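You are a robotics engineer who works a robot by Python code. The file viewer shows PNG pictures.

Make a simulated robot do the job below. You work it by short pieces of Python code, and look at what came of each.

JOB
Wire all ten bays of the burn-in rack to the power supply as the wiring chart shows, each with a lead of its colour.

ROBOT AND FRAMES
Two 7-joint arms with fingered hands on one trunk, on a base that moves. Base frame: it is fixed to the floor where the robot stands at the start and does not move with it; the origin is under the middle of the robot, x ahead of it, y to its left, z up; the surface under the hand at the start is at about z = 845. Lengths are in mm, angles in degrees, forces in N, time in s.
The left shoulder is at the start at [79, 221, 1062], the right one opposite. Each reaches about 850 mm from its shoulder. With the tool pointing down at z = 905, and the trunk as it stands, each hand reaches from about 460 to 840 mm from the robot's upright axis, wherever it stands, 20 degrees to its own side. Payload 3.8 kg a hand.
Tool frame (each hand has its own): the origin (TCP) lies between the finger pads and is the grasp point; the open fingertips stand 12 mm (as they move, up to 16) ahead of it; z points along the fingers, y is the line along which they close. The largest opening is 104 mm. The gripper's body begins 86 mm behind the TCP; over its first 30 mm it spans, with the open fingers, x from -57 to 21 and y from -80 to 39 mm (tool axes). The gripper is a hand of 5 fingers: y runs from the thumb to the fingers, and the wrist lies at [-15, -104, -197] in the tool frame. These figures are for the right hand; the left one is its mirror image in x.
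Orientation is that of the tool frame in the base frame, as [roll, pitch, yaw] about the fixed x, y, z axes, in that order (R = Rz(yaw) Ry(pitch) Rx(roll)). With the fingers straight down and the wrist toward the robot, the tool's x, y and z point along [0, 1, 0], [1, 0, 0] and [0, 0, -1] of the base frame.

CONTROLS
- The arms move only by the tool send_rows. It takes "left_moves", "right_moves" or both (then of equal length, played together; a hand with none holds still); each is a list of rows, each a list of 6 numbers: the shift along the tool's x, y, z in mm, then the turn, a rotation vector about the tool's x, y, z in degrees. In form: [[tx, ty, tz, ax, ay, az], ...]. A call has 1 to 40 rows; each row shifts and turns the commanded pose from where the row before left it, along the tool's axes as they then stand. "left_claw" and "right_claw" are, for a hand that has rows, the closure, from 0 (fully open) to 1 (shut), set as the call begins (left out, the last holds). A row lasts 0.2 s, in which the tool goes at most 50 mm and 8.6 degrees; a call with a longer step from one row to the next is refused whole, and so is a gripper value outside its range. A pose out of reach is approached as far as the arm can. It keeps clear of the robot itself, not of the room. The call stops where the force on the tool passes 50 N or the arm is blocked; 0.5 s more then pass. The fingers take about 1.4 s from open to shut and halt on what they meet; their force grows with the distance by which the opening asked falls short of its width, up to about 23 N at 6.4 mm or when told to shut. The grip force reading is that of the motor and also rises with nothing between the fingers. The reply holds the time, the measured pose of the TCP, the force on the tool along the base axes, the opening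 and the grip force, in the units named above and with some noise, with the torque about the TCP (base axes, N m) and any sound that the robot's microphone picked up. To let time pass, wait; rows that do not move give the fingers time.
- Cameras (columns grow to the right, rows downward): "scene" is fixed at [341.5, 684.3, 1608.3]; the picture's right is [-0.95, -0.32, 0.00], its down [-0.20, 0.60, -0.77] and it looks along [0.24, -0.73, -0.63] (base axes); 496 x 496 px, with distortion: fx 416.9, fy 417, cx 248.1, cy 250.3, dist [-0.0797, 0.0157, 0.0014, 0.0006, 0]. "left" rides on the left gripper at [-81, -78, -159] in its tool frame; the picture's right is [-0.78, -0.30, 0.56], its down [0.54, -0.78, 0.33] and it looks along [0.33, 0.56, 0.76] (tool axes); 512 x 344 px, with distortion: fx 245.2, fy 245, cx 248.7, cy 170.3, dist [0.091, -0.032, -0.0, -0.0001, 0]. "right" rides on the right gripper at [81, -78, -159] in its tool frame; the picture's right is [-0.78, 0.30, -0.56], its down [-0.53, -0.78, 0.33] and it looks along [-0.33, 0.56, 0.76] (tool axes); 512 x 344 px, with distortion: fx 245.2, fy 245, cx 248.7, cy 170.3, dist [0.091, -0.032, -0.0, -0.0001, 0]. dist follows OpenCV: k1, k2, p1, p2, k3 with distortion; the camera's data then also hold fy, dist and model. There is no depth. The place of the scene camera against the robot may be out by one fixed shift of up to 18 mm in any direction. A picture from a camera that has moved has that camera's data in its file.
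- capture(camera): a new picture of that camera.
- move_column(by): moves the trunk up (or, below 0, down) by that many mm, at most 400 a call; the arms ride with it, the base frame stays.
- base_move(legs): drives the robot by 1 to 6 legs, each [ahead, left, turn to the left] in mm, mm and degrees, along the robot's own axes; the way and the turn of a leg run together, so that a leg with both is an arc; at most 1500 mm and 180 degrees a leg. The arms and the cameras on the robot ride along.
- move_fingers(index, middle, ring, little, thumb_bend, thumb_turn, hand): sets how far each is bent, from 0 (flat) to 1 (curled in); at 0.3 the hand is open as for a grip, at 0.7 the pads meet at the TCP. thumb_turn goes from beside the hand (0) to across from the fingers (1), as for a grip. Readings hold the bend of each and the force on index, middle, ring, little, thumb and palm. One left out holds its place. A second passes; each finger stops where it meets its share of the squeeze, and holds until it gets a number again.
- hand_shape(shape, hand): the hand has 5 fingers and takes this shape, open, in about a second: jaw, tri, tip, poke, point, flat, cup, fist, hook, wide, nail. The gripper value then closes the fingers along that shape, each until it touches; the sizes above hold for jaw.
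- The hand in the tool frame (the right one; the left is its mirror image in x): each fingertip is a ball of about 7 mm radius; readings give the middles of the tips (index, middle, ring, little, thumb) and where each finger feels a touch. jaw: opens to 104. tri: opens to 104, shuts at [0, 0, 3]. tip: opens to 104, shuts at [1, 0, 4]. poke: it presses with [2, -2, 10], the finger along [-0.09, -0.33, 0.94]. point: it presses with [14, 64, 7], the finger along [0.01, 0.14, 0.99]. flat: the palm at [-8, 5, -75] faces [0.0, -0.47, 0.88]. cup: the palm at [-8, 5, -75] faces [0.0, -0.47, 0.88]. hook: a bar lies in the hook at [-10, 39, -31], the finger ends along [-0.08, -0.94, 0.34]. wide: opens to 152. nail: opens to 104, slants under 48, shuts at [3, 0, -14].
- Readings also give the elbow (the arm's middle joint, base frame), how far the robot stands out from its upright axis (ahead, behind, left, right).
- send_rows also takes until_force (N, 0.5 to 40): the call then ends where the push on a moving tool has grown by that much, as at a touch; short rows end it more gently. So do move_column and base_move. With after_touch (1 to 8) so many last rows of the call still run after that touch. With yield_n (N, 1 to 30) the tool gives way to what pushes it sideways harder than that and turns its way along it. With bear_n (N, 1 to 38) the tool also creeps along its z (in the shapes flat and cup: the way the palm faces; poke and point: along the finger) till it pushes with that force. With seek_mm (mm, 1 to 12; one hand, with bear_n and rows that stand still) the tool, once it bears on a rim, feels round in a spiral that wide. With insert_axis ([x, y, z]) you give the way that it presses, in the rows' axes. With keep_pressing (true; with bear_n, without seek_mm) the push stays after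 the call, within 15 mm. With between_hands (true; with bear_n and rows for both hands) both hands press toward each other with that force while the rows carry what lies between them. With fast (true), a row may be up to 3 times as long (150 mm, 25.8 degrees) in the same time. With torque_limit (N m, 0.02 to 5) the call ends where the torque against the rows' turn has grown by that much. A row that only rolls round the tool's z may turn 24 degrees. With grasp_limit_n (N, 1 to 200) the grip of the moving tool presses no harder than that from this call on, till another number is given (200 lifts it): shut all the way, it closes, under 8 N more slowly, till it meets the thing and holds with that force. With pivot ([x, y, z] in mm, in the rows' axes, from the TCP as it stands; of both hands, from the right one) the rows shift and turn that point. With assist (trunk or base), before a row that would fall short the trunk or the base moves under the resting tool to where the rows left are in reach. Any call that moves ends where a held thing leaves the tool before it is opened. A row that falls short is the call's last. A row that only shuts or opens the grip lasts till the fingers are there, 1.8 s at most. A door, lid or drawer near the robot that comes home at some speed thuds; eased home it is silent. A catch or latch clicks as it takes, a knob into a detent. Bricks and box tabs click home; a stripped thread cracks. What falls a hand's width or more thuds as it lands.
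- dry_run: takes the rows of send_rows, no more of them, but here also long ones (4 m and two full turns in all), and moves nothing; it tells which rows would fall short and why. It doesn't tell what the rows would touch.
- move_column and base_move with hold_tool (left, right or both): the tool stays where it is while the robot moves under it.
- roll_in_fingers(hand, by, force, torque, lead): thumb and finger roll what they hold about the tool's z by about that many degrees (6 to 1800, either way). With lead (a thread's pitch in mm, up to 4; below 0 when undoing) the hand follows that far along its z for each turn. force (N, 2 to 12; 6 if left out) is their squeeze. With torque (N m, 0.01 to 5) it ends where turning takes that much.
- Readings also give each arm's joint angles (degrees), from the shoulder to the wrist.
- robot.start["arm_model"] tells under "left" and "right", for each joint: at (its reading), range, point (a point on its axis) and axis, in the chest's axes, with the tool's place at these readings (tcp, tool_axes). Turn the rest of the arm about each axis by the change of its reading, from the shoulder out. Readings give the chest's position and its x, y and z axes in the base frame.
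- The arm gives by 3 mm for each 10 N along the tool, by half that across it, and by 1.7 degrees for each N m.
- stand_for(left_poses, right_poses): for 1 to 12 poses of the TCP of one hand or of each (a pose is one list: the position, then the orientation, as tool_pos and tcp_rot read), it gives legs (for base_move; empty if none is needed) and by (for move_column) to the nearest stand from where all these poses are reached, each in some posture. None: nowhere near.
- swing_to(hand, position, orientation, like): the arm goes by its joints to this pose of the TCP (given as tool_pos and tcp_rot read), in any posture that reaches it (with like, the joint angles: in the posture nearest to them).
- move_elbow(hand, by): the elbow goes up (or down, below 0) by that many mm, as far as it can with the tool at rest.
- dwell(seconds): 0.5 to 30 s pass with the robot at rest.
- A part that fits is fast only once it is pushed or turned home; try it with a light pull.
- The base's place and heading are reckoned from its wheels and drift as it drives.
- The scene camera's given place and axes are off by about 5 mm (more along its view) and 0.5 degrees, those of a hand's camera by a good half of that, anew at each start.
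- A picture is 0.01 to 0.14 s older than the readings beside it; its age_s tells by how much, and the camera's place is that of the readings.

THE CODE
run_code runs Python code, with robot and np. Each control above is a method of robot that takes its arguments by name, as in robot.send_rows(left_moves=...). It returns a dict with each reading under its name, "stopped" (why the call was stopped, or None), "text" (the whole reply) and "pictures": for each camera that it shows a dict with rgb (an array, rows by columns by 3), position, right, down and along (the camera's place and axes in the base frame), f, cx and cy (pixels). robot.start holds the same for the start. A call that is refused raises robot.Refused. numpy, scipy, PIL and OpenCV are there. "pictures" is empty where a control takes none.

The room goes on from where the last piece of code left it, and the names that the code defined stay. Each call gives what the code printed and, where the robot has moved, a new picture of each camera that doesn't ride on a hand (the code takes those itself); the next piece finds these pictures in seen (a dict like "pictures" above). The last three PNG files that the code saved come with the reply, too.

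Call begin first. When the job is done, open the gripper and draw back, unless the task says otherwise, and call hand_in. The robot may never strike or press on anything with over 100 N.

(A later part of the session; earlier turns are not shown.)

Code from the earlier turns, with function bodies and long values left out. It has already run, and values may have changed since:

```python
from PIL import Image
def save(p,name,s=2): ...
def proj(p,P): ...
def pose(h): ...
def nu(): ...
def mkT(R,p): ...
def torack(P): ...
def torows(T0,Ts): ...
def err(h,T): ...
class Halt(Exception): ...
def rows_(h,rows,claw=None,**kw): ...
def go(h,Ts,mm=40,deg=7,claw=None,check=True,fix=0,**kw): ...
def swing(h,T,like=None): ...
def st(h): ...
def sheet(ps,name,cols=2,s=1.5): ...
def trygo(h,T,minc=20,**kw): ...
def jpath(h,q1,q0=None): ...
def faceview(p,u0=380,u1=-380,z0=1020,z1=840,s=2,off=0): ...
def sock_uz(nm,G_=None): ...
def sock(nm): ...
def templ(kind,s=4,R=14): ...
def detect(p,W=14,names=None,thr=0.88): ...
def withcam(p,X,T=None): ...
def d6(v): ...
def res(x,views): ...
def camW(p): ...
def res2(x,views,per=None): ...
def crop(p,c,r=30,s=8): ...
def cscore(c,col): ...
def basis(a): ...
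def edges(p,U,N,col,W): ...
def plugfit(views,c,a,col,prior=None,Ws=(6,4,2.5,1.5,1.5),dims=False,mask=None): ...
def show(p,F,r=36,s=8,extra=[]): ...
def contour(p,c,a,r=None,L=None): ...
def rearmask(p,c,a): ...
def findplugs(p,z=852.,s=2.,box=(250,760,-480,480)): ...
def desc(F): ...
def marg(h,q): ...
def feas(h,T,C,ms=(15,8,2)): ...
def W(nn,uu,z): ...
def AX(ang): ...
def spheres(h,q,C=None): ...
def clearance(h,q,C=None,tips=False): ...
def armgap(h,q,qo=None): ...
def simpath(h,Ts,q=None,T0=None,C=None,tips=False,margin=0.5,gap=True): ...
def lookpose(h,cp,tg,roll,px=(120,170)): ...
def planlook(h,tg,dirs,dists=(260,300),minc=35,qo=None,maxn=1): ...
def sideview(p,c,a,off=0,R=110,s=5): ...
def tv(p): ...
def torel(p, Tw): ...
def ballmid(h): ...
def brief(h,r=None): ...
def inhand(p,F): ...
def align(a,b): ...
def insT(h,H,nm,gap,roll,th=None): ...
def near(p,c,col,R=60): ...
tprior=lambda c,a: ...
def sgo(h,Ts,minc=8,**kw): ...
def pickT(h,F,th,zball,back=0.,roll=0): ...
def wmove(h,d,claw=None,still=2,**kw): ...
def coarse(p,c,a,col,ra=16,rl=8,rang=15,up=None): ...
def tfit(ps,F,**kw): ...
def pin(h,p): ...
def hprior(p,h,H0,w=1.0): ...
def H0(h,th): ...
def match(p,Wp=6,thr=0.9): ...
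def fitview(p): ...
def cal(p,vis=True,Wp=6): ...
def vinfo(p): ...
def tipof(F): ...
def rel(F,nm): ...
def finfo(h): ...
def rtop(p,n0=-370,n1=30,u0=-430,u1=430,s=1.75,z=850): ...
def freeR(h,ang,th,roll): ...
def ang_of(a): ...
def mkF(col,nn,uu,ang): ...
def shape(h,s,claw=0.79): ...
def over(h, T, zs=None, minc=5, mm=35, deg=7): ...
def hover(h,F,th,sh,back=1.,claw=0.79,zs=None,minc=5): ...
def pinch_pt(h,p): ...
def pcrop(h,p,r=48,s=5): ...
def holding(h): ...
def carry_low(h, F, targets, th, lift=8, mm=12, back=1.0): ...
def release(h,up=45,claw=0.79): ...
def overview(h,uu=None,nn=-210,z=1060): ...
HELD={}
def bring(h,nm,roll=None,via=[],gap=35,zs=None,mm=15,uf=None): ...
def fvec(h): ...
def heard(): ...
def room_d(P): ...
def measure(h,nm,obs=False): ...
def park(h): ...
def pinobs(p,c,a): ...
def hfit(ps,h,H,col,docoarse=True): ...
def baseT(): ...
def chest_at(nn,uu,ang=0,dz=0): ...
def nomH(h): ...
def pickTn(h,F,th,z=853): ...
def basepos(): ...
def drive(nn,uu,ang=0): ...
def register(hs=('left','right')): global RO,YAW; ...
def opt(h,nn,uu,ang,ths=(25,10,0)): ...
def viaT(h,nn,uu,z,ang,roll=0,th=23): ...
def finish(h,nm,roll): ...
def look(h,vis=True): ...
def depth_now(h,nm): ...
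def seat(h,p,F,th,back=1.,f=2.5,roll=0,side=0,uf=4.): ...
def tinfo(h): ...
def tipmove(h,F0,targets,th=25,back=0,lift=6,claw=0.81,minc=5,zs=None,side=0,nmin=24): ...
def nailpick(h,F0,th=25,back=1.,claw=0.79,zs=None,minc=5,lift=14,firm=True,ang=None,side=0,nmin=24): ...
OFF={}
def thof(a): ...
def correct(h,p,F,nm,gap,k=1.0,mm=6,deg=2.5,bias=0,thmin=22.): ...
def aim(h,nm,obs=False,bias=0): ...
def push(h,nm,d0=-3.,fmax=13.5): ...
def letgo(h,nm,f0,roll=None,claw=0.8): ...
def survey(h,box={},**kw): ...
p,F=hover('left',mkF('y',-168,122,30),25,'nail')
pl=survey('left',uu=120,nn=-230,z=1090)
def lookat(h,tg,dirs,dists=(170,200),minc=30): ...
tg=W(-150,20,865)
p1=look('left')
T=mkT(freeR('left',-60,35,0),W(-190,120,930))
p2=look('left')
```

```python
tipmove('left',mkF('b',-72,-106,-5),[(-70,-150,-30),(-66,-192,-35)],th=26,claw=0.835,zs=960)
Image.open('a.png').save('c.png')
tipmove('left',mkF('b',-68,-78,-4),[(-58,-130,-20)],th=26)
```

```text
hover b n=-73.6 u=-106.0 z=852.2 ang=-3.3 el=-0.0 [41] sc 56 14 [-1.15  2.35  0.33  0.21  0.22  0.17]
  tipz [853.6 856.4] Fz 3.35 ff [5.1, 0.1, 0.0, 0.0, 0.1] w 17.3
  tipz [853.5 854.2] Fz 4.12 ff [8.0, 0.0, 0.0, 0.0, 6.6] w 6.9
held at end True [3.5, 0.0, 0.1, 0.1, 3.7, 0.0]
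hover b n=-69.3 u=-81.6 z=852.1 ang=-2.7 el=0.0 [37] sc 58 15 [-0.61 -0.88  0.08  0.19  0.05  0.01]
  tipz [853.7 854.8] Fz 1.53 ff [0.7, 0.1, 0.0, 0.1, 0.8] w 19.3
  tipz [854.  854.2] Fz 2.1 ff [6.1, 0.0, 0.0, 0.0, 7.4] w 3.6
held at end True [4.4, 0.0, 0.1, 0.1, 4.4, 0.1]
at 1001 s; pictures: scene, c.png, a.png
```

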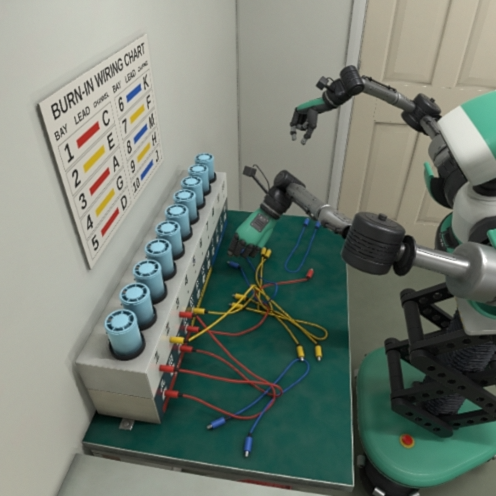

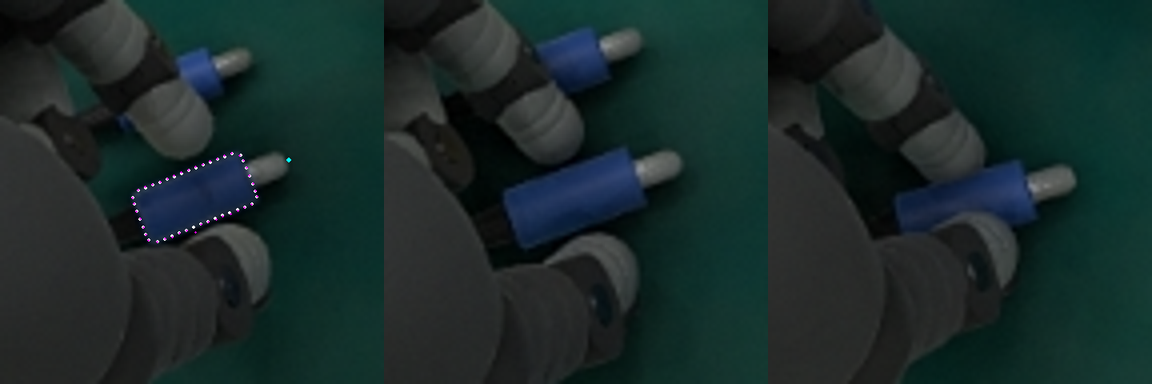

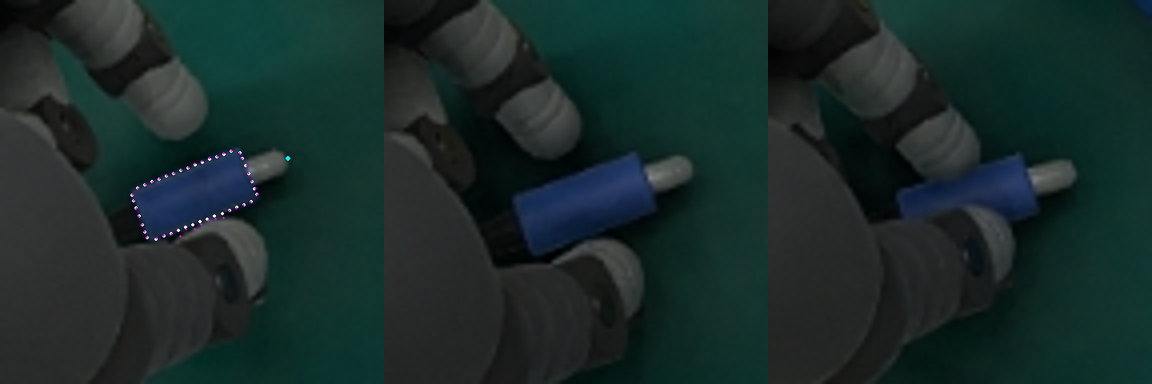

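```python
pl=survey('left',uu=60,nn=-200,z=1060); sheet([crop(pl,proj(pl,W(-130,0,860))[0],90,5)],'a.png',1,1)
```

```text
r n=-262.5 u=-122.9 ang=-103.2; y n=-46.8 u=144.0 ang=61.2; y n=-101.1 u=-9.0 ang=-18.3; y n=-135.9 u=-186.9 ang=-33.9; y n=-147.7 u=22.1 ang=108.7; y n=-253.5 u=134.5 ang=103.5; y n=-291.7 u=128.3 ang=96.0; b n=-55.8 u=-129.7 ang=-22.2; b n=-67.7 u=-192.1 ang=-55.8
at 1004 s; pictures: scene, b.png, a.png
```

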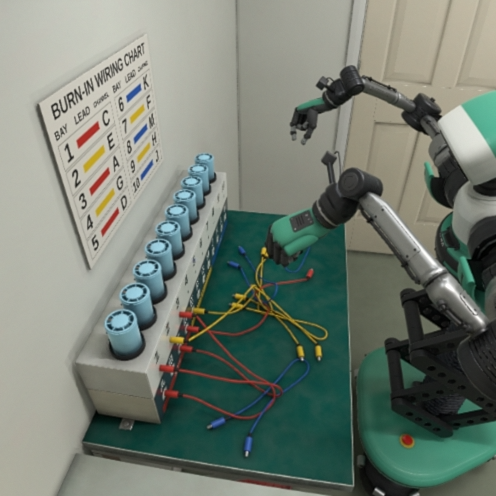

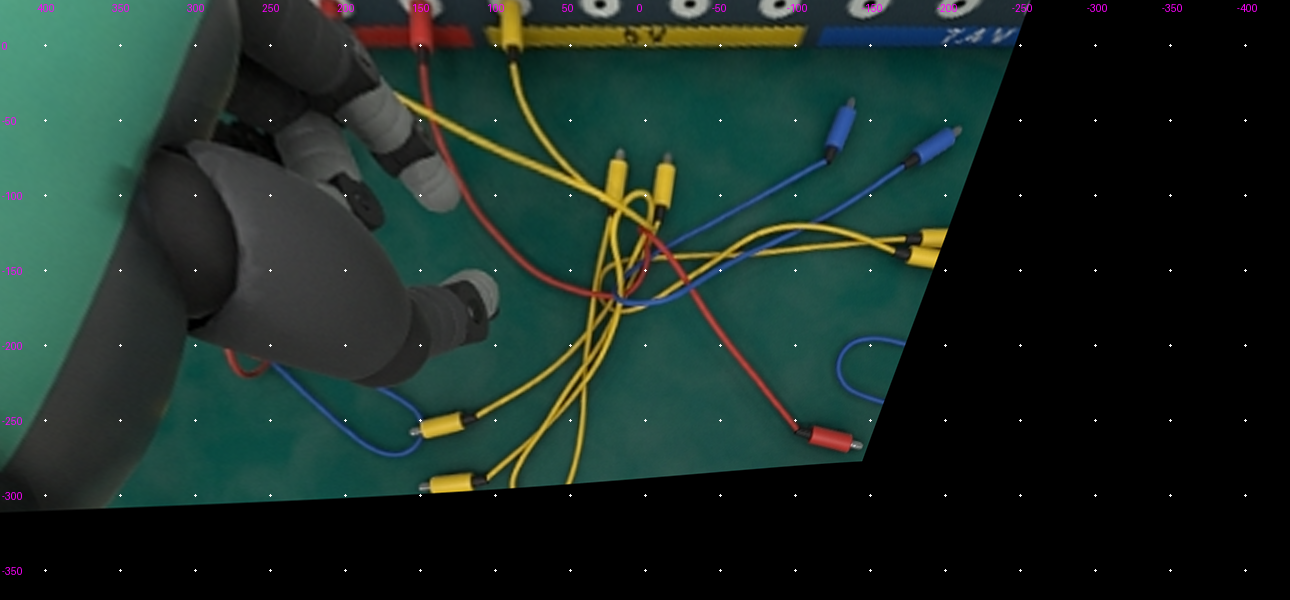

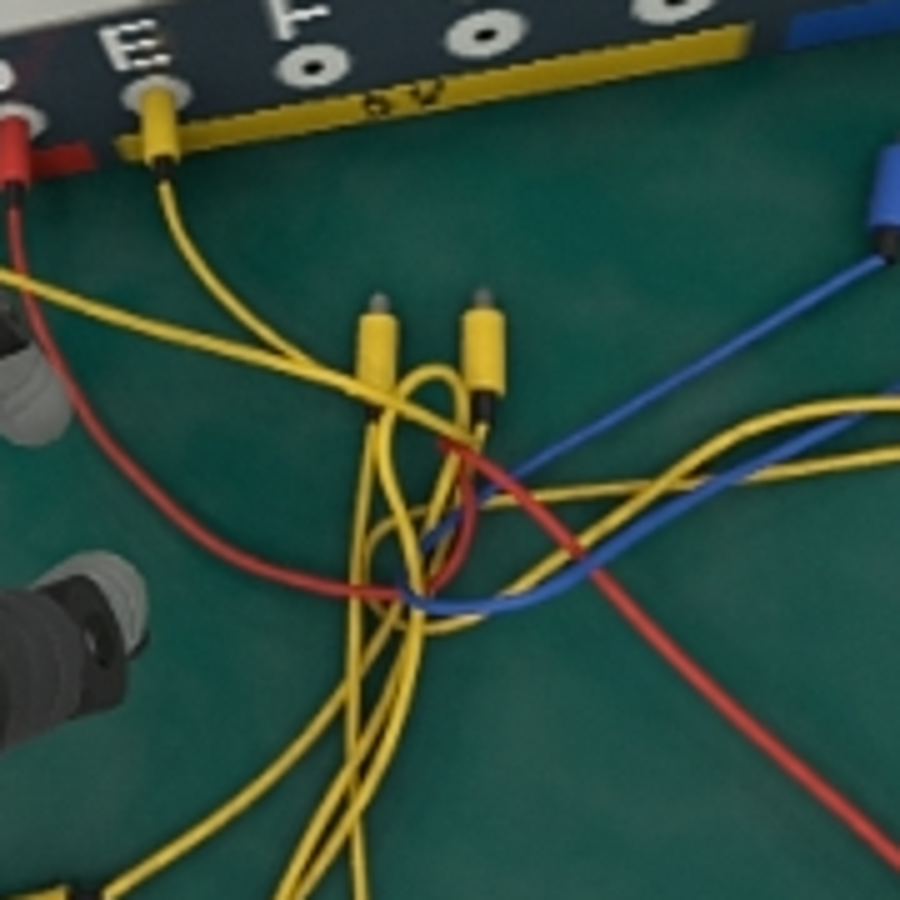

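```python
tipmove('left',mkF('y',-94,-12,-8),[(-80,-25,-15),(-56,-68,-22)],th=18,back=-4,claw=0.83,zs=960)
Image.open('a.png').save('c.png')
tipmove('left',mkF('y',-94,19,-10),[(-52,2,-10)],th=18,back=-5,claw=0.83,side=-8,nmin=18)
```

```text
hover y n=-95.6 u=-11.8 z=852.0 ang=-8.0 el=-0.1 [37] sc 58 12 [-2.18  1.6  -0.5   0.08  0.22  0.01]
  tipz [853.5 854.5] Fz 2.49 ff [1.8, 0.1, 0.1, 0.0, 0.3] w 17.6
  tipz [854.7 855.1] Fz 2.8 ff [7.2, 0.0, 0.1, 0.1, 7.6] w 4.1
held at end True [4.3, 0.1, 0.0, 0.0, 4.0, 0.0]
hover y n=-75.8 u=20.7 z=852.0 ang=50.8 el=0.1 [11] sc -7 11 [-1.96  0.45 -0.33  0.01  0.2   0.06]
Traceback (most recent call last):
  File "code89", line 4, in <module>
    tipmove('left',mkF('y',-94,19,-10),[(-52,2,-10)],th=18,back=-5,claw=0.83,side=-8,nmin=18)
    ~~~~~~~^^^^^^^^^^^^^^^^^^^^^^^^^^^^^^^^^^^^^^^^^^^^^^^^^^^^^^^^^^^^^^^^^^^^^^^^^^^^^^^^^^
  File "code73", line 18, in tipmove
    if F['n'][0]<nmin: sheet([i0,p],'a.png',3,1); raise Halt('poor fit')
                                                  ^^^^^^^^^^^^^^^^^^^^^^
Halt: poor fit
at 1026 s; pictures: scene, c.png, a.png
```

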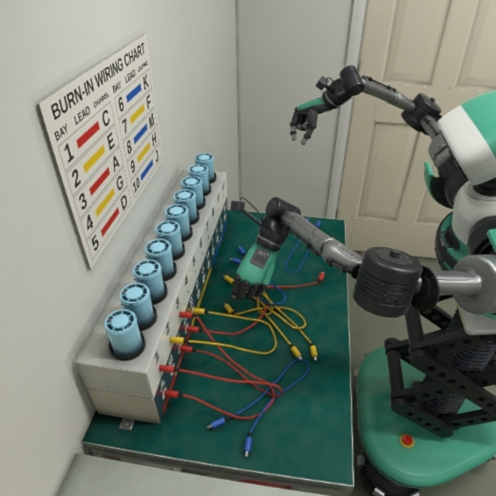

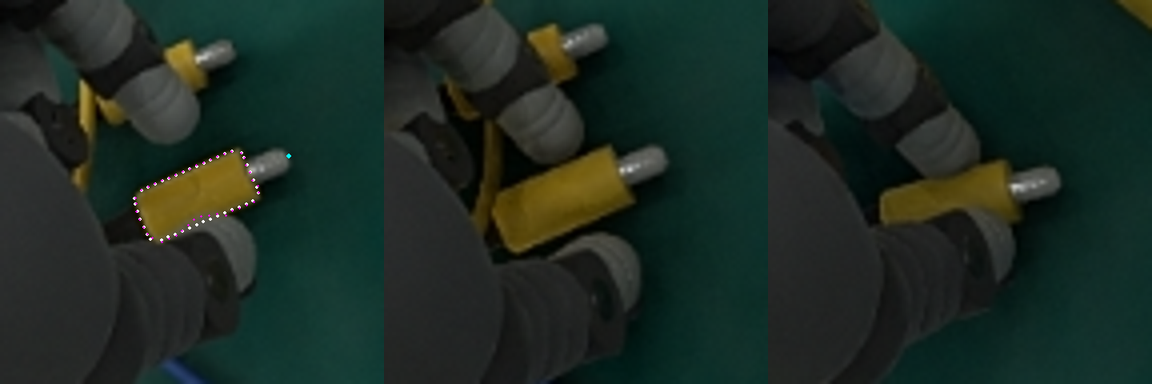

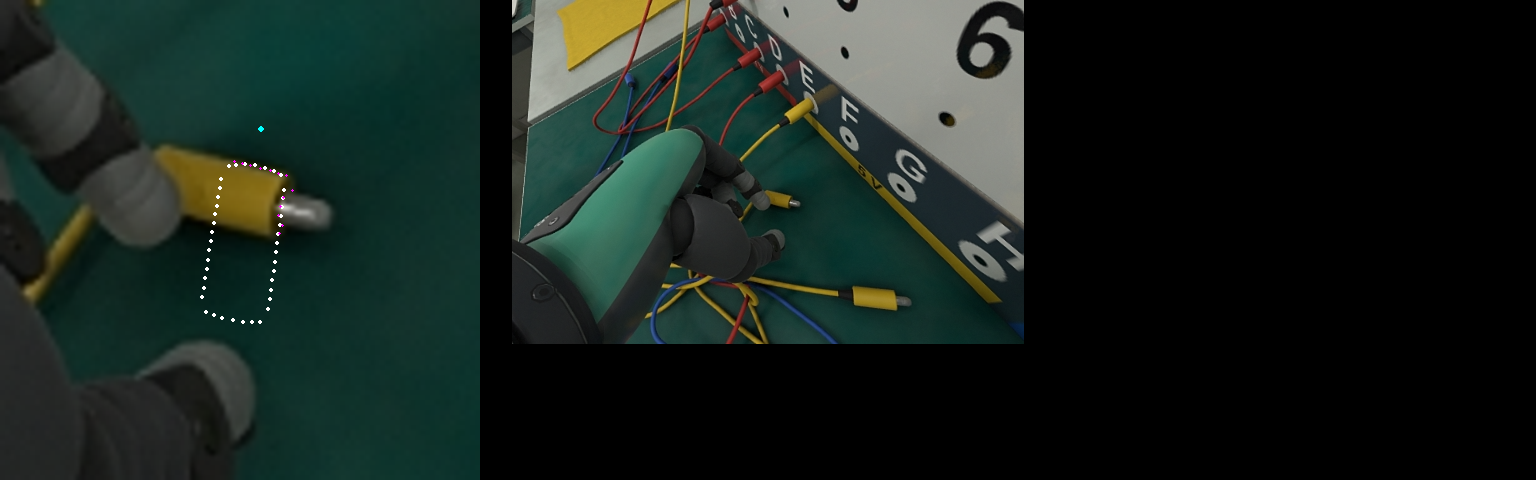

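```python
pl=survey('left',uu=120,nn=-220,z=1070); sheet([crop(pl,proj(pl,W(-150,0,860))[0],100,5)],'a.png',1,1)
```

```text
y n=-54.1 u=-71.1 ang=-33.4; y n=-8.1 u=243.0 ang=37.5; y n=-74.2 u=31.8 ang=-47.6; y n=-130.7 u=-132.1 ang=-94.4; y n=-138.5 u=-11.2 ang=-75.0; y n=-149.1 u=21.3 ang=124.4; y n=-243.3 u=134.6 ang=123.7; y n=-281.9 u=128.1 ang=103.3; b n=-61.1 u=-146.0 ang=-19.6
at 1029 s; pictures: scene, b.png, a.png
```

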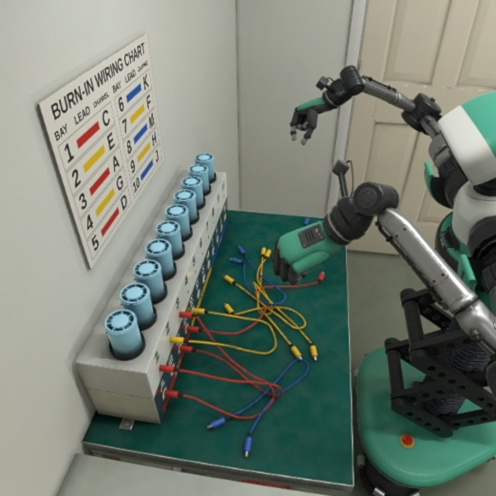

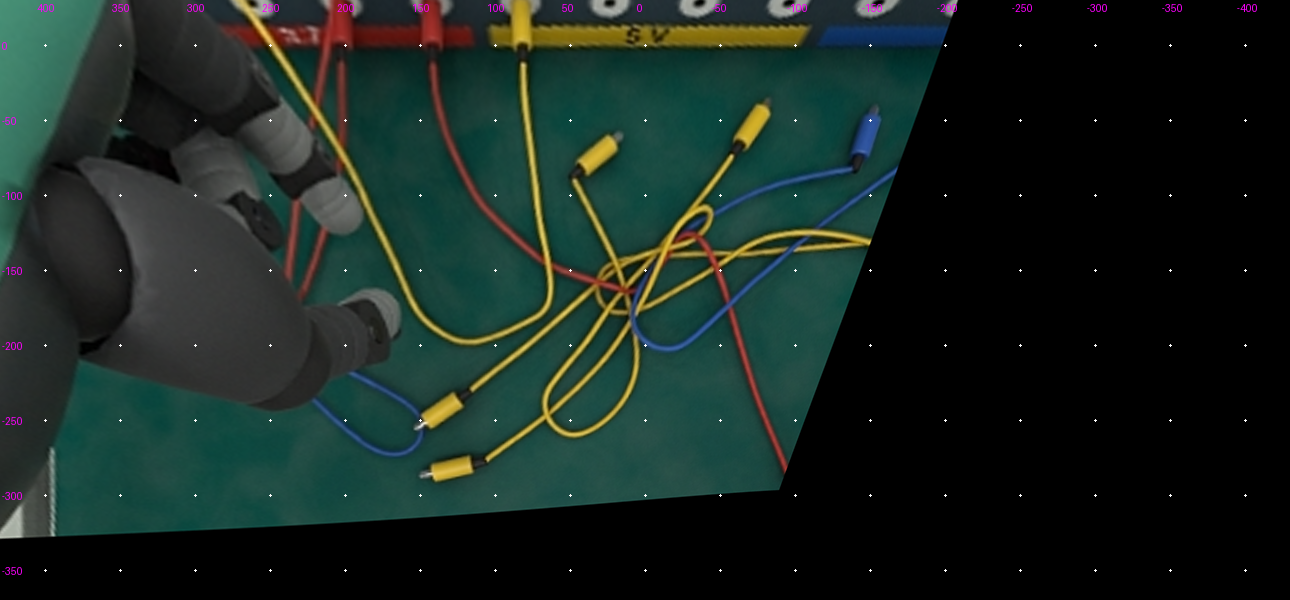

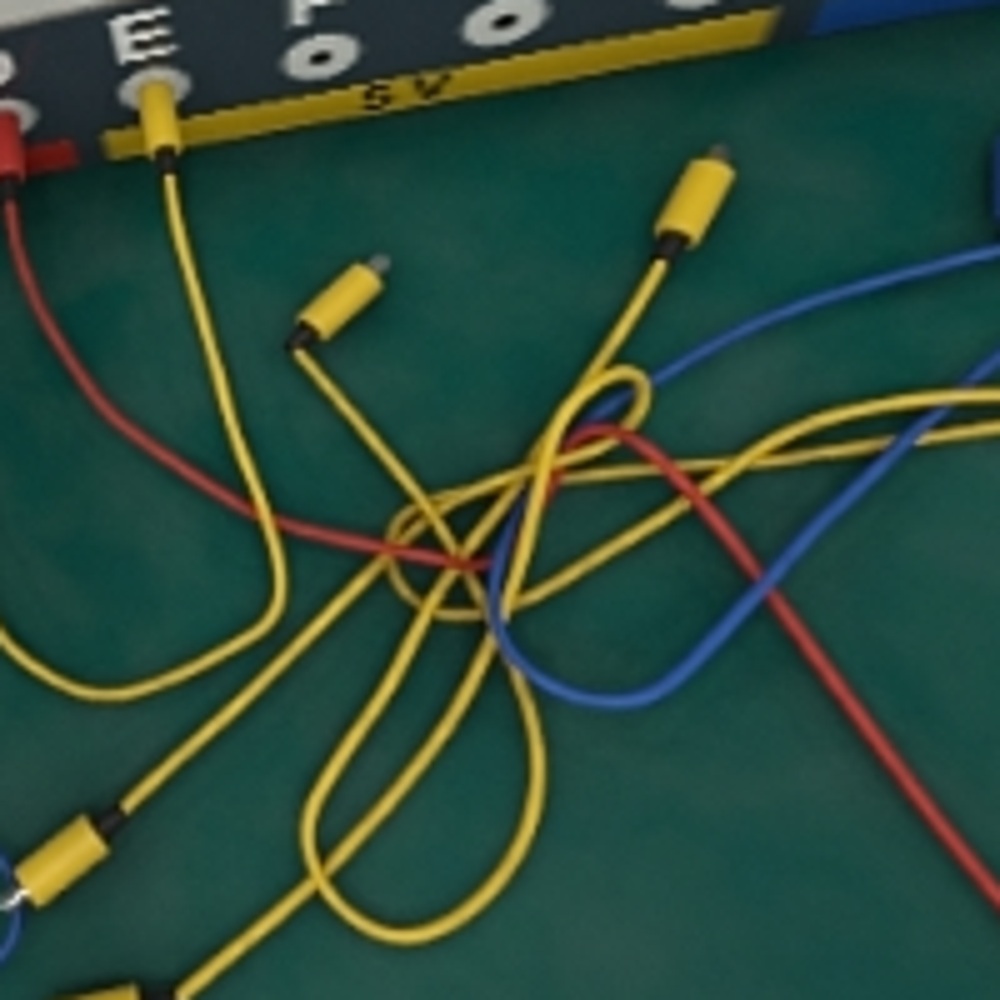

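```python
nailpick('left',mkF('y',-74.2,31.8,-47),th=24,back=-1,zs=950)
bring('left','G',roll=-8,uf=3.0); aim('left','G')
```

```text
hover y n=-74.7 u=32.6 z=852.1 ang=-49.7 el=0.2 [42] sc 60 14 [-0.93  1.52 -0.42  0.05  0.1  -0.07]
  tipz [851.3 852.9] Fz 2.67 ff [1.6, 0.1, 0.1, 0.0, 1.1] w 21.9
  tipz [851.7 852.4] Fz 2.42 ff [3.4, 0.0, 0.0, 0.0, 2.2] w 9.5
  tipz [865.4 866.6] Fz -0.22 ff [8.8, 0.0, 0.0, 0.0, 8.8] w 4.2
in hand [  0.01  -2.06 -12.57] th 24.5 yaw -5.3 [38]
plan clearance 8.389730882016828 [ 110.83    7.3  -104.28   51.35 -111.18   93.63  -32.  ]
meas G [-34.28   0.62   0.     0.69  -0.85] [37] lm 10 [-1.63  0.02  0.38  0.06  0.17  0.11] H [ -0.1   -2.19 -12.57] [-0.9  -0.07  0.43]
meas G [-13.92  -0.98   0.77   0.27   0.15] [37] lm 9 [-0.74  1.77  1.14  0.23  0.01  0.07] H [ -0.1   -2.22 -12.59] [-0.9  -0.07  0.43]
pinch off axis [ 0.02 -0.11 -0.06]
at 1055 s; pictures: scene, a.png, b.png
```

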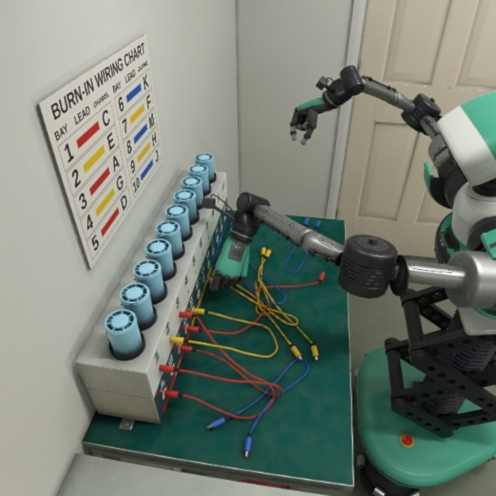

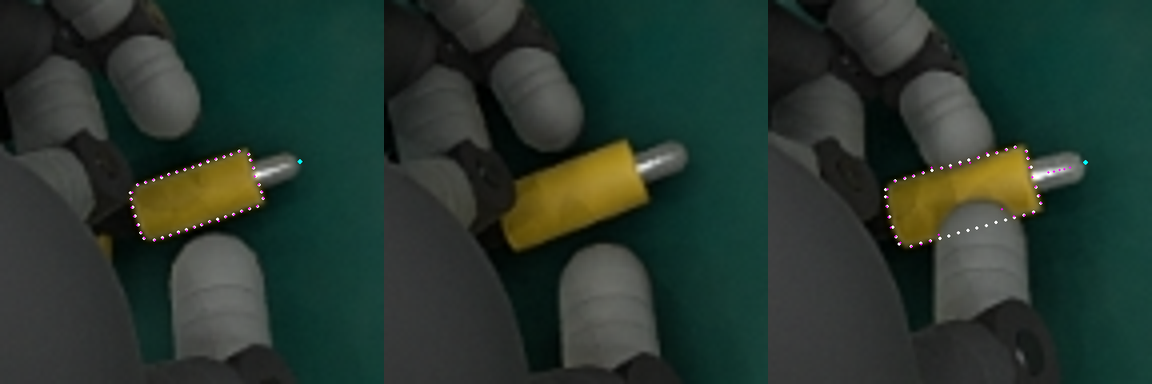

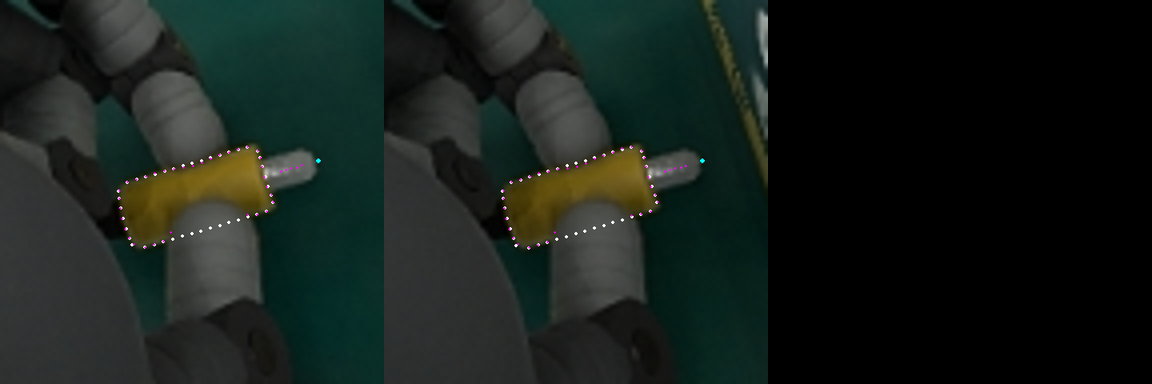

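```python
finish('left','G',-8); pl=survey('left',uu=150,nn=-250,z=1070)
```

```text
clearance at the end 13.0
-1.5:-0.4 0.0:-0.0 1.5:0.6 3.0:1.7 4.5:2.8 6.0:4.7(-1.2,-1.3) [seen [3.57 0.37 0.36 1.11 4.64] n36] 7.5:5.3(-1.6,-0.8) 9.0:6.9 10.5:8.9 12.0:8.7 13.5:7.6snap 15.0:8.7 16.5:10.8 18.0:15.6
snap True
relax/pull -12.9 -6.9 -2.7 -1.1 1.8
seated G [9.88 0.46 0.7  2.83 2.11] [34] 15
y n=-62.7 u=-84.0 ang=-35.1; y n=-131.9 u=-116.1 ang=-82.4; y n=-135.5 u=-80.5 ang=105.2; y n=-136.0 u=-23.0 ang=-102.5; y n=-144.3 u=13.7 ang=109.9; y n=-173.7 u=45.7 ang=-45.0; y n=-243.0 u=134.4 ang=124.5; y n=-284.9 u=127.0 ang=101.1; b n=-60.8 u=-146.7 ang=-21.9
at 1086 s; pictures: scene, c.png, b.png
```

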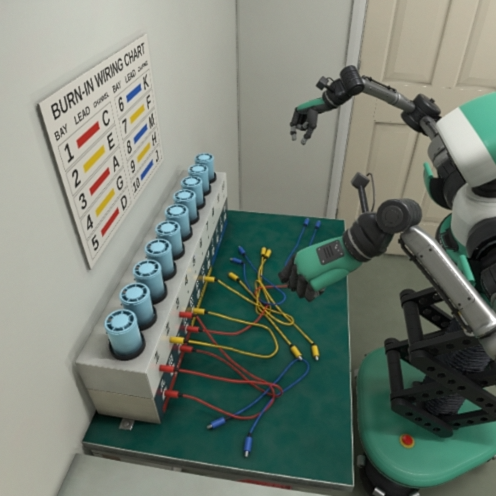

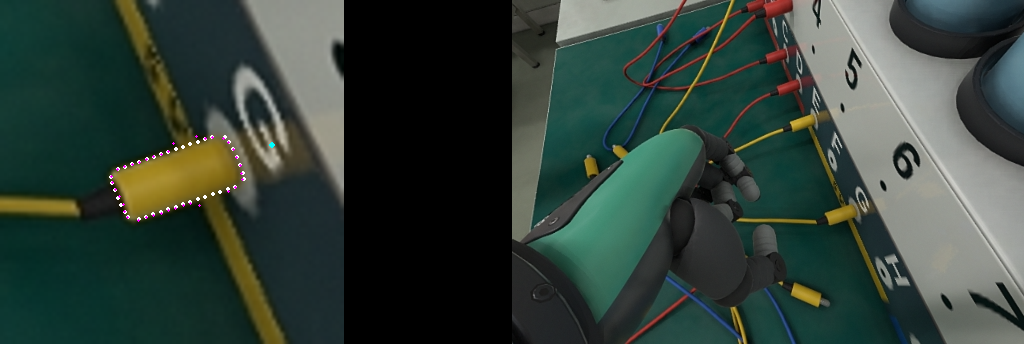

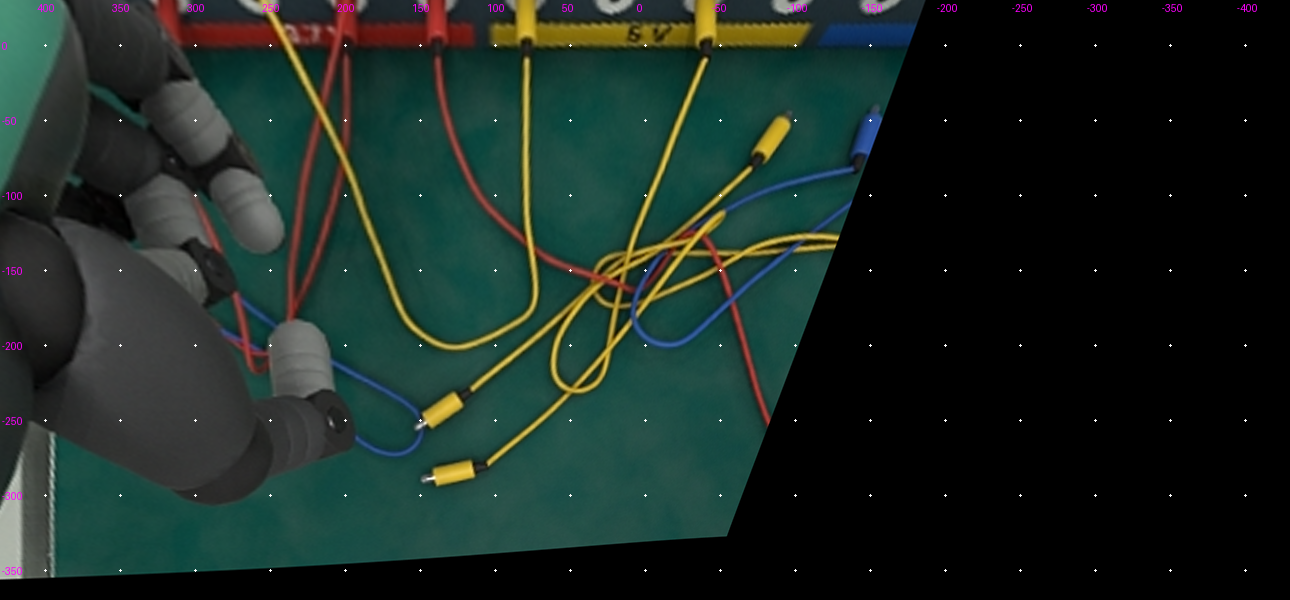

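```python
print(opt('left',-285,127,101,(25,18,10)),opt('left',-312,105,85,(25,18,10)))
tipmove('left',mkF('y',-285,127,101),[(-312,105,82)],th=22,zs=960)
p,F=hover('left',mkF('y',-312,105,85),24,'nail'); sheet([p,show(p,F,43,4)],'b.png',2,1.0)
```

```text
[8, 8, 15] [8, 8, 15]
hover y n=-284.6 u=126.5 z=852.1 ang=102.5 el=0.1 [40] sc 62 0 None
  tipz [853.  854.8] Fz 2.96 ff [1.3, 0.0, 0.1, 0.0, 1.9] w 19.9
  tipz [853.5 855.4] Fz 3.14 ff [6.6, 0.1, 0.0, 0.1, 5.8] w 5.5
held at end True [3.0, 0.0, 0.0, 0.1, 2.9, 0.1]
hover y n=-310.4 u=104.6 z=852.1 ang=82.2 el=0.1 [42] sc 62 0 None
at 1116 s; pictures: scene, a.png, b.png
```

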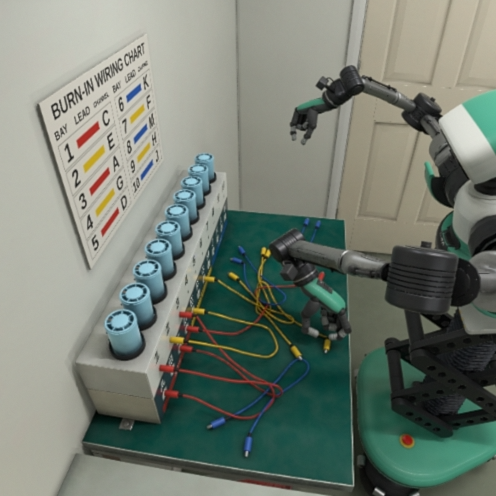

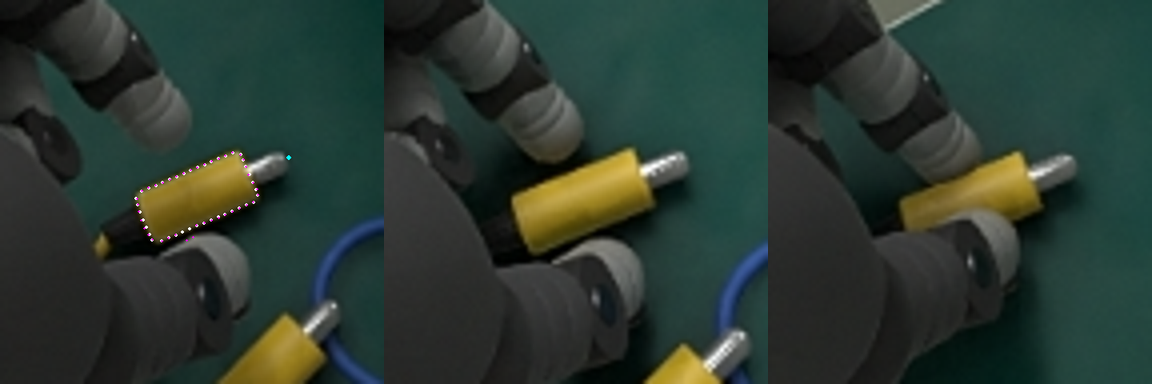

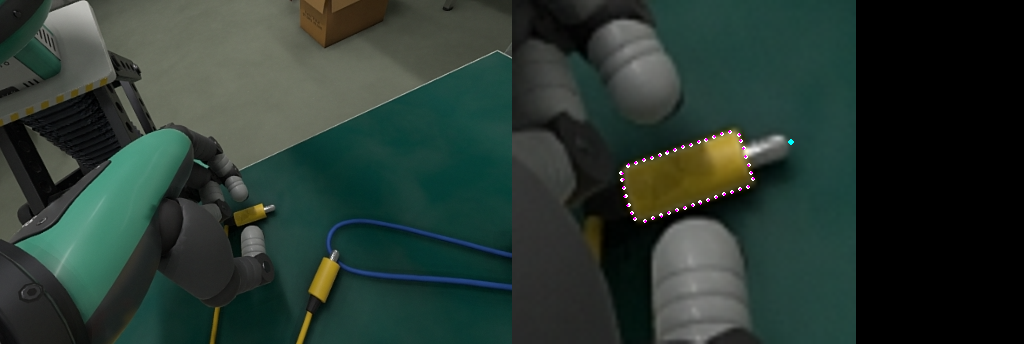

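```python
nailpick('left',F,th=25,back=1.5)
bring('left','F',roll=0,via=[viaT('left',-200,110,960,50),viaT('left',-110,40,930,5)],zs=920,uf=3.0); aim('left','F')
```

```text
hover y n=-310.5 u=104.8 z=852.1 ang=82.2 el=0.0 [38] sc 61 0 None
  tipz [852.6 854.1] Fz 2.59 ff [1.6, 0.0, 0.0, 0.0, 2.0] w 22.0
  tipz [853.6 855. ] Fz 3.29 ff [2.5, 0.0, 0.1, 0.1, 1.8] w 9.5
  tipz [866.  866.4] Fz -0.16 ff [9.0, 0.0, 0.1, 0.1, 9.0] w 5.4
in hand [ -3.86  -2.72 -12.1 ] th 24.6 yaw -3.5 [36]
plan clearance 17.73513037409291 [ 121.03    8.83 -127.17   59.01  -98.28   85.61  -30.68]
meas F [-32.42   2.14   0.93   3.23   0.5 ] [35] lm 10 [-1.13  1.23  0.2   0.05  0.23  0.12] H [ -4.05  -2.42 -10.92] [-0.91 -0.01  0.41]
meas F [-14.23  -3.14   0.01  -6.44  -1.19] [36] lm 11 [-0.72  0.31  0.75  0.19  0.3   0.04] H [ -3.54  -2.94 -10.73] [-0.9  -0.12  0.43]
meas F [-13.73   0.65   1.04   1.57   0.84] [37] lm 10 [-1.47  0.25  0.63  0.21  0.45 -0.04] H [ -3.89  -3.13 -11.21] [-0.91 -0.09  0.41]
pinch off axis [ 0.11 -0.68 -0.37]
at 1151 s; pictures: scene, a.png, b.png
```

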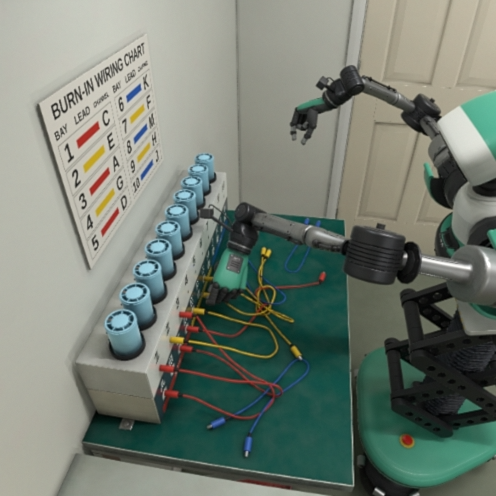

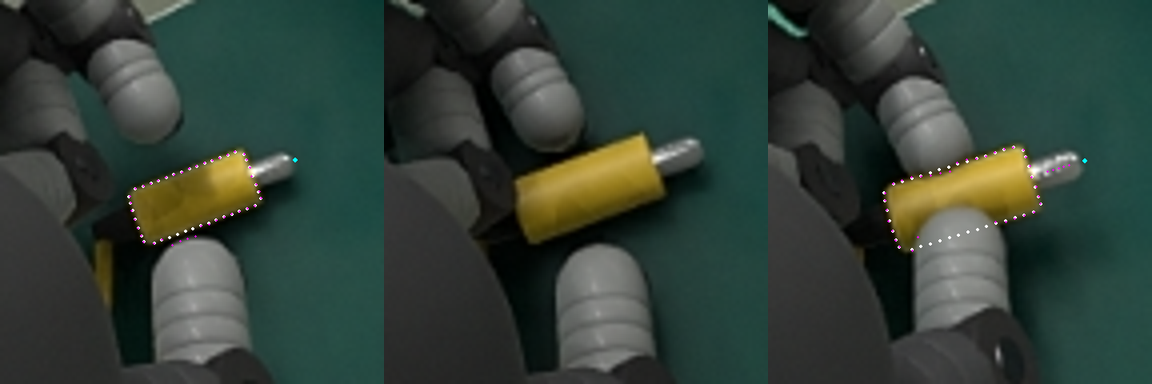

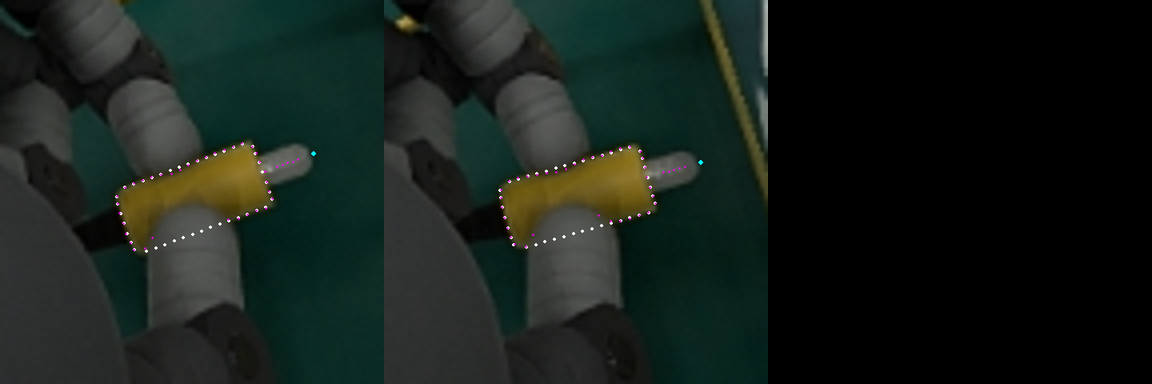

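```python
def trim(h,nm):
    H=HELD[h]; tip0=H['c']+H['a']*23; r,F,p=depth_now(h,nm); G_=inhand(p,F); tip1=G_['c']+G_['a']*23
    d=tv(p)[:3,:3]@(tip1-tip0); n,u=nu(); du=d@u
    print('last look',r,F['n'],'tip moved in hand by %.1f'%du)
    if F['n'][0]>=24 and abs(du)>0.8: wmove(h,-u*du,still=1); OFF[h]=OFF[h]-u*du
def finish(h,nm,roll,claw=0.8):
    trim(h,nm)
    T=pose(h); T[:3,3]+=nu()[0]*16; q,c=simpath(h,[T]); print('clearance at the end %.1f'%c)
    if q is None or c<2: raise Halt('clearance')
    snap,f0=push(h,nm); print('snap',snap)
    if not snap: raise Halt('no snap')
    letgo(h,nm,f0,roll,claw)
finish('left','F',0,0.83); pl=survey('left',uu=70,nn=-220,z=1070)
```

```text
last look [-3.16 -0.25 -0.3   1.17  1.8 ] [37] tip moved in hand by 0.1
clearance at the end 17.9
-1.5:-0.1 0.0:0.2 1.5:0.1 3.0:1.6 4.5:3.4(-3.9,-0.9) 6.0:4.9(-2.1,-0.6) [seen [ 3.85 -1.06  0.83  3.61  3.3 ] n33] 7.5:6.2(-2.2,-0.4) 9.0:8.2 10.5:10.4 12.0:13.1 13.5:13.4 15.0:9.7snap 16.5:12.1
snap True
relax/pull -8.0 -5.1 -2.2 -2.2 0.1 1.6
seated F [9.81 0.52 0.44 3.07 1.68] [33] 11
y n=-63.6 u=-84.3 ang=-34.1; y n=-135.9 u=-185.8 ang=-29.7; y n=-86.9 u=209.8 ang=-152.0; y n=-131.8 u=-122.1 ang=-89.5; y n=-135.2 u=-80.7 ang=-73.6; y n=-136.3 u=-22.4 ang=-98.3; y n=-142.5 u=-52.9 ang=100.5; y n=-142.2 u=8.9 ang=-76.9; b n=-61.6 u=-147.3 ang=-18.6; b n=-67.5 u=-192.1 ang=-55.7
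at 1181 s; pictures: scene, c.png, b.png
```

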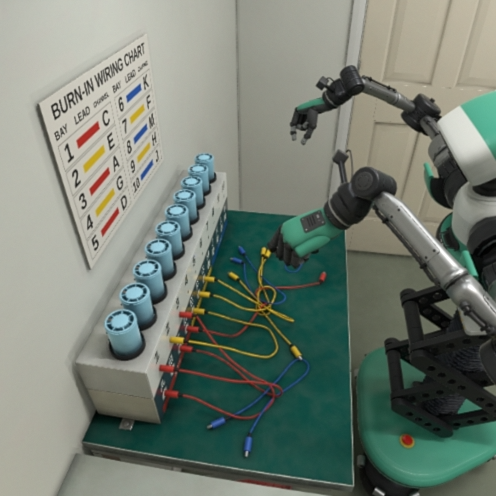

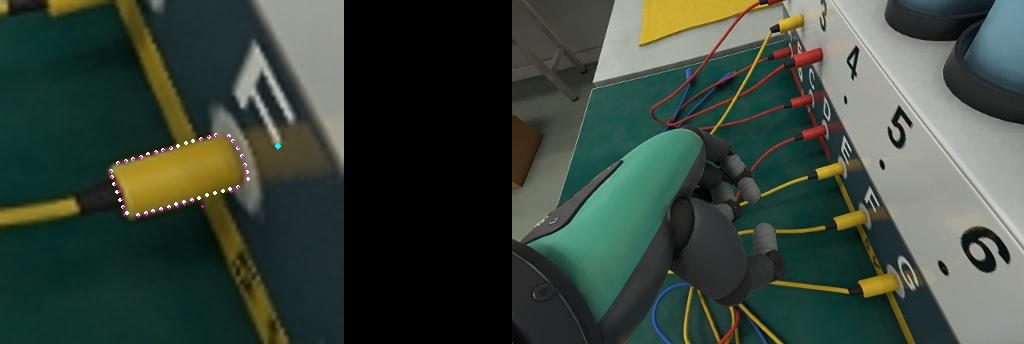

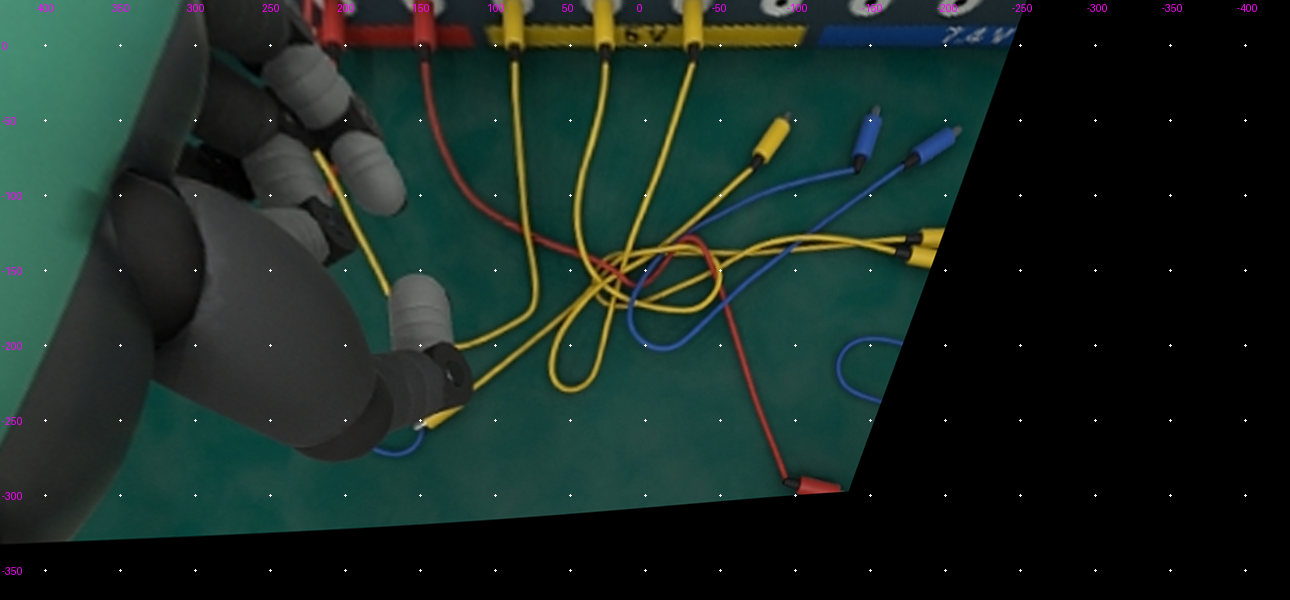

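```python
nailpick('left',mkF('y',-63.6,-84.3,-34),th=24,back=1.5,zs=950)
bring('left','4',roll=-5,via=[viaT('left',-100,-20,985,-10),viaT('left',-90,85,985,0)],zs=930,uf=3.0); aim('left','4')
```

```text
hover y n=-65.1 u=-83.4 z=852.2 ang=-35.1 el=0.2 [42] sc 61 17 [-2.13  0.37  0.9   0.33  0.11  0.03]
  tipz [852.7 853.6] Fz 5.01 ff [0.4, 0.0, 0.1, 0.0, 4.1] w 22.5
  tipz [853.  853.4] Fz 4.19 ff [3.3, 0.0, 0.0, 0.0, 4.4] w 8.5
  tipz [865.  866.2] Fz 0.0 ff [8.4, 0.0, 0.0, 0.0, 8.4] w 4.9
in hand [ -3.68  -3.12 -12.97] th 25.5 yaw -9.6 [36]
plan clearance 18.151931234265028 [ 124.46   20.73 -115.65   60.27 -102.71   93.17  -36.37]
meas 4 [-32.16   4.97   0.44   5.75   6.3 ] [34] lm 8 [-1.21  0.51  1.27 -0.05  0.09  0.01] H [ -4.32  -2.74 -11.67] [-0.95 -0.07  0.32]
meas 4 [-13.92   0.86  -0.     0.9    4.71] [29] lm 4 [-2.37  0.99  0.26  0.01  0.04  0.09] H [ -4.06  -2.61 -11.27] [-0.95 -0.07  0.3 ]
pinch off axis [ 0.06 -0.39 -2.05]
at 1215 s; pictures: scene, a.png, b.png
```

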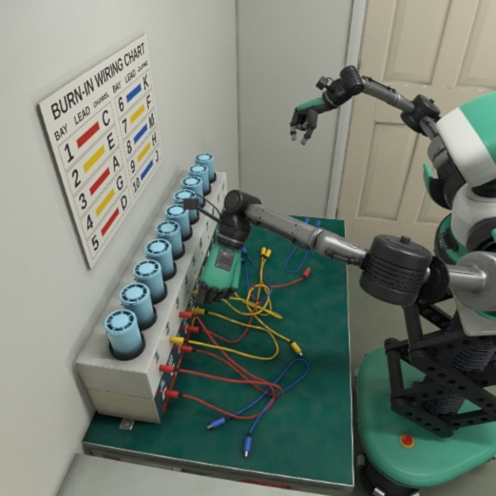

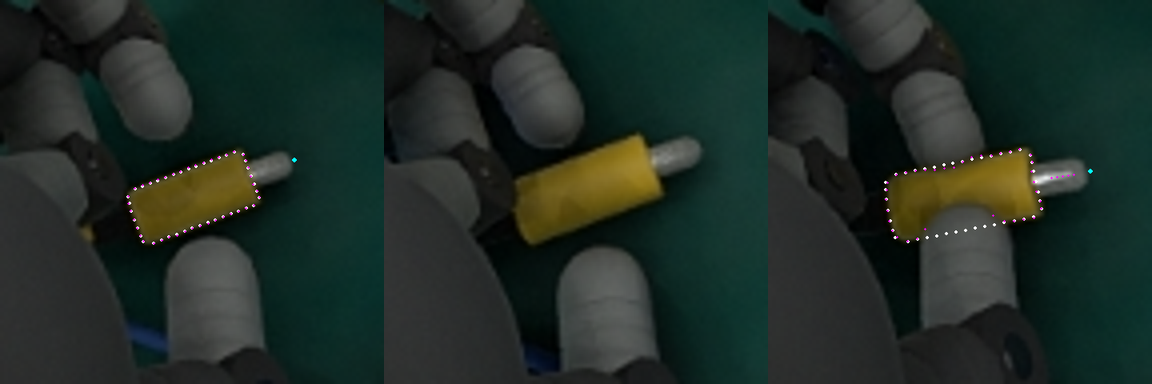

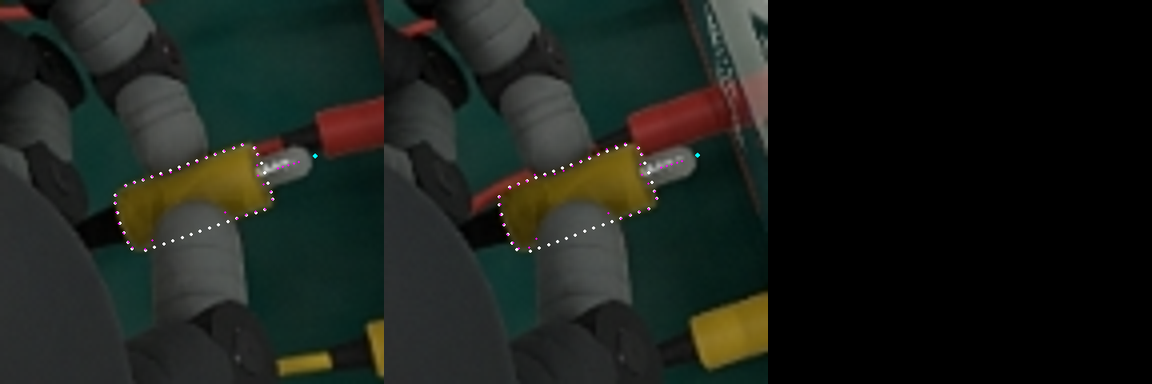

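```python
finish('left','4',-5); pl=survey('left',uu=0,nn=-250,z=1080)
```

```text
last look [-2.98 -0.61  0.89  0.03  4.53] [27] tip moved in hand by -0.1
clearance at the end 18.0
-1.5:-0.4 0.0:-0.2 1.5:-0.7 3.0:1.2 4.5:2.0 6.0:2.8(0.1,-1.7) 7.5:3.9 9.0:4.7(-0.3,-1.6) [seen [ 4.92 -0.56 -0.24  1.34  1.25] n25] 10.5:7.1 12.0:8.4 13.5:9.4 15.0:7.9 16.5:7.7snap 18.0:11.6 19.5:15.8
snap True
relax/pull -10.8 -6.1 -3.0 -2.3 -0.9 0.8
seated 4 [9.91 0.35 0.37 2.46 1.29] [41] 12
r n=-236.1 u=-129.4 ang=-111.0; y n=-39.2 u=-7.8 ang=-59.4; y n=-51.3 u=19.6 ang=-71.5; y n=-133.7 u=-155.8 ang=92.4; y n=-133.8 u=-118.4 ang=93.5; b n=-63.4 u=-153.1 ang=-18.2; b n=-73.7 u=-195.0 ang=-54.8
at 1246 s; pictures: scene, c.png, b.png
```

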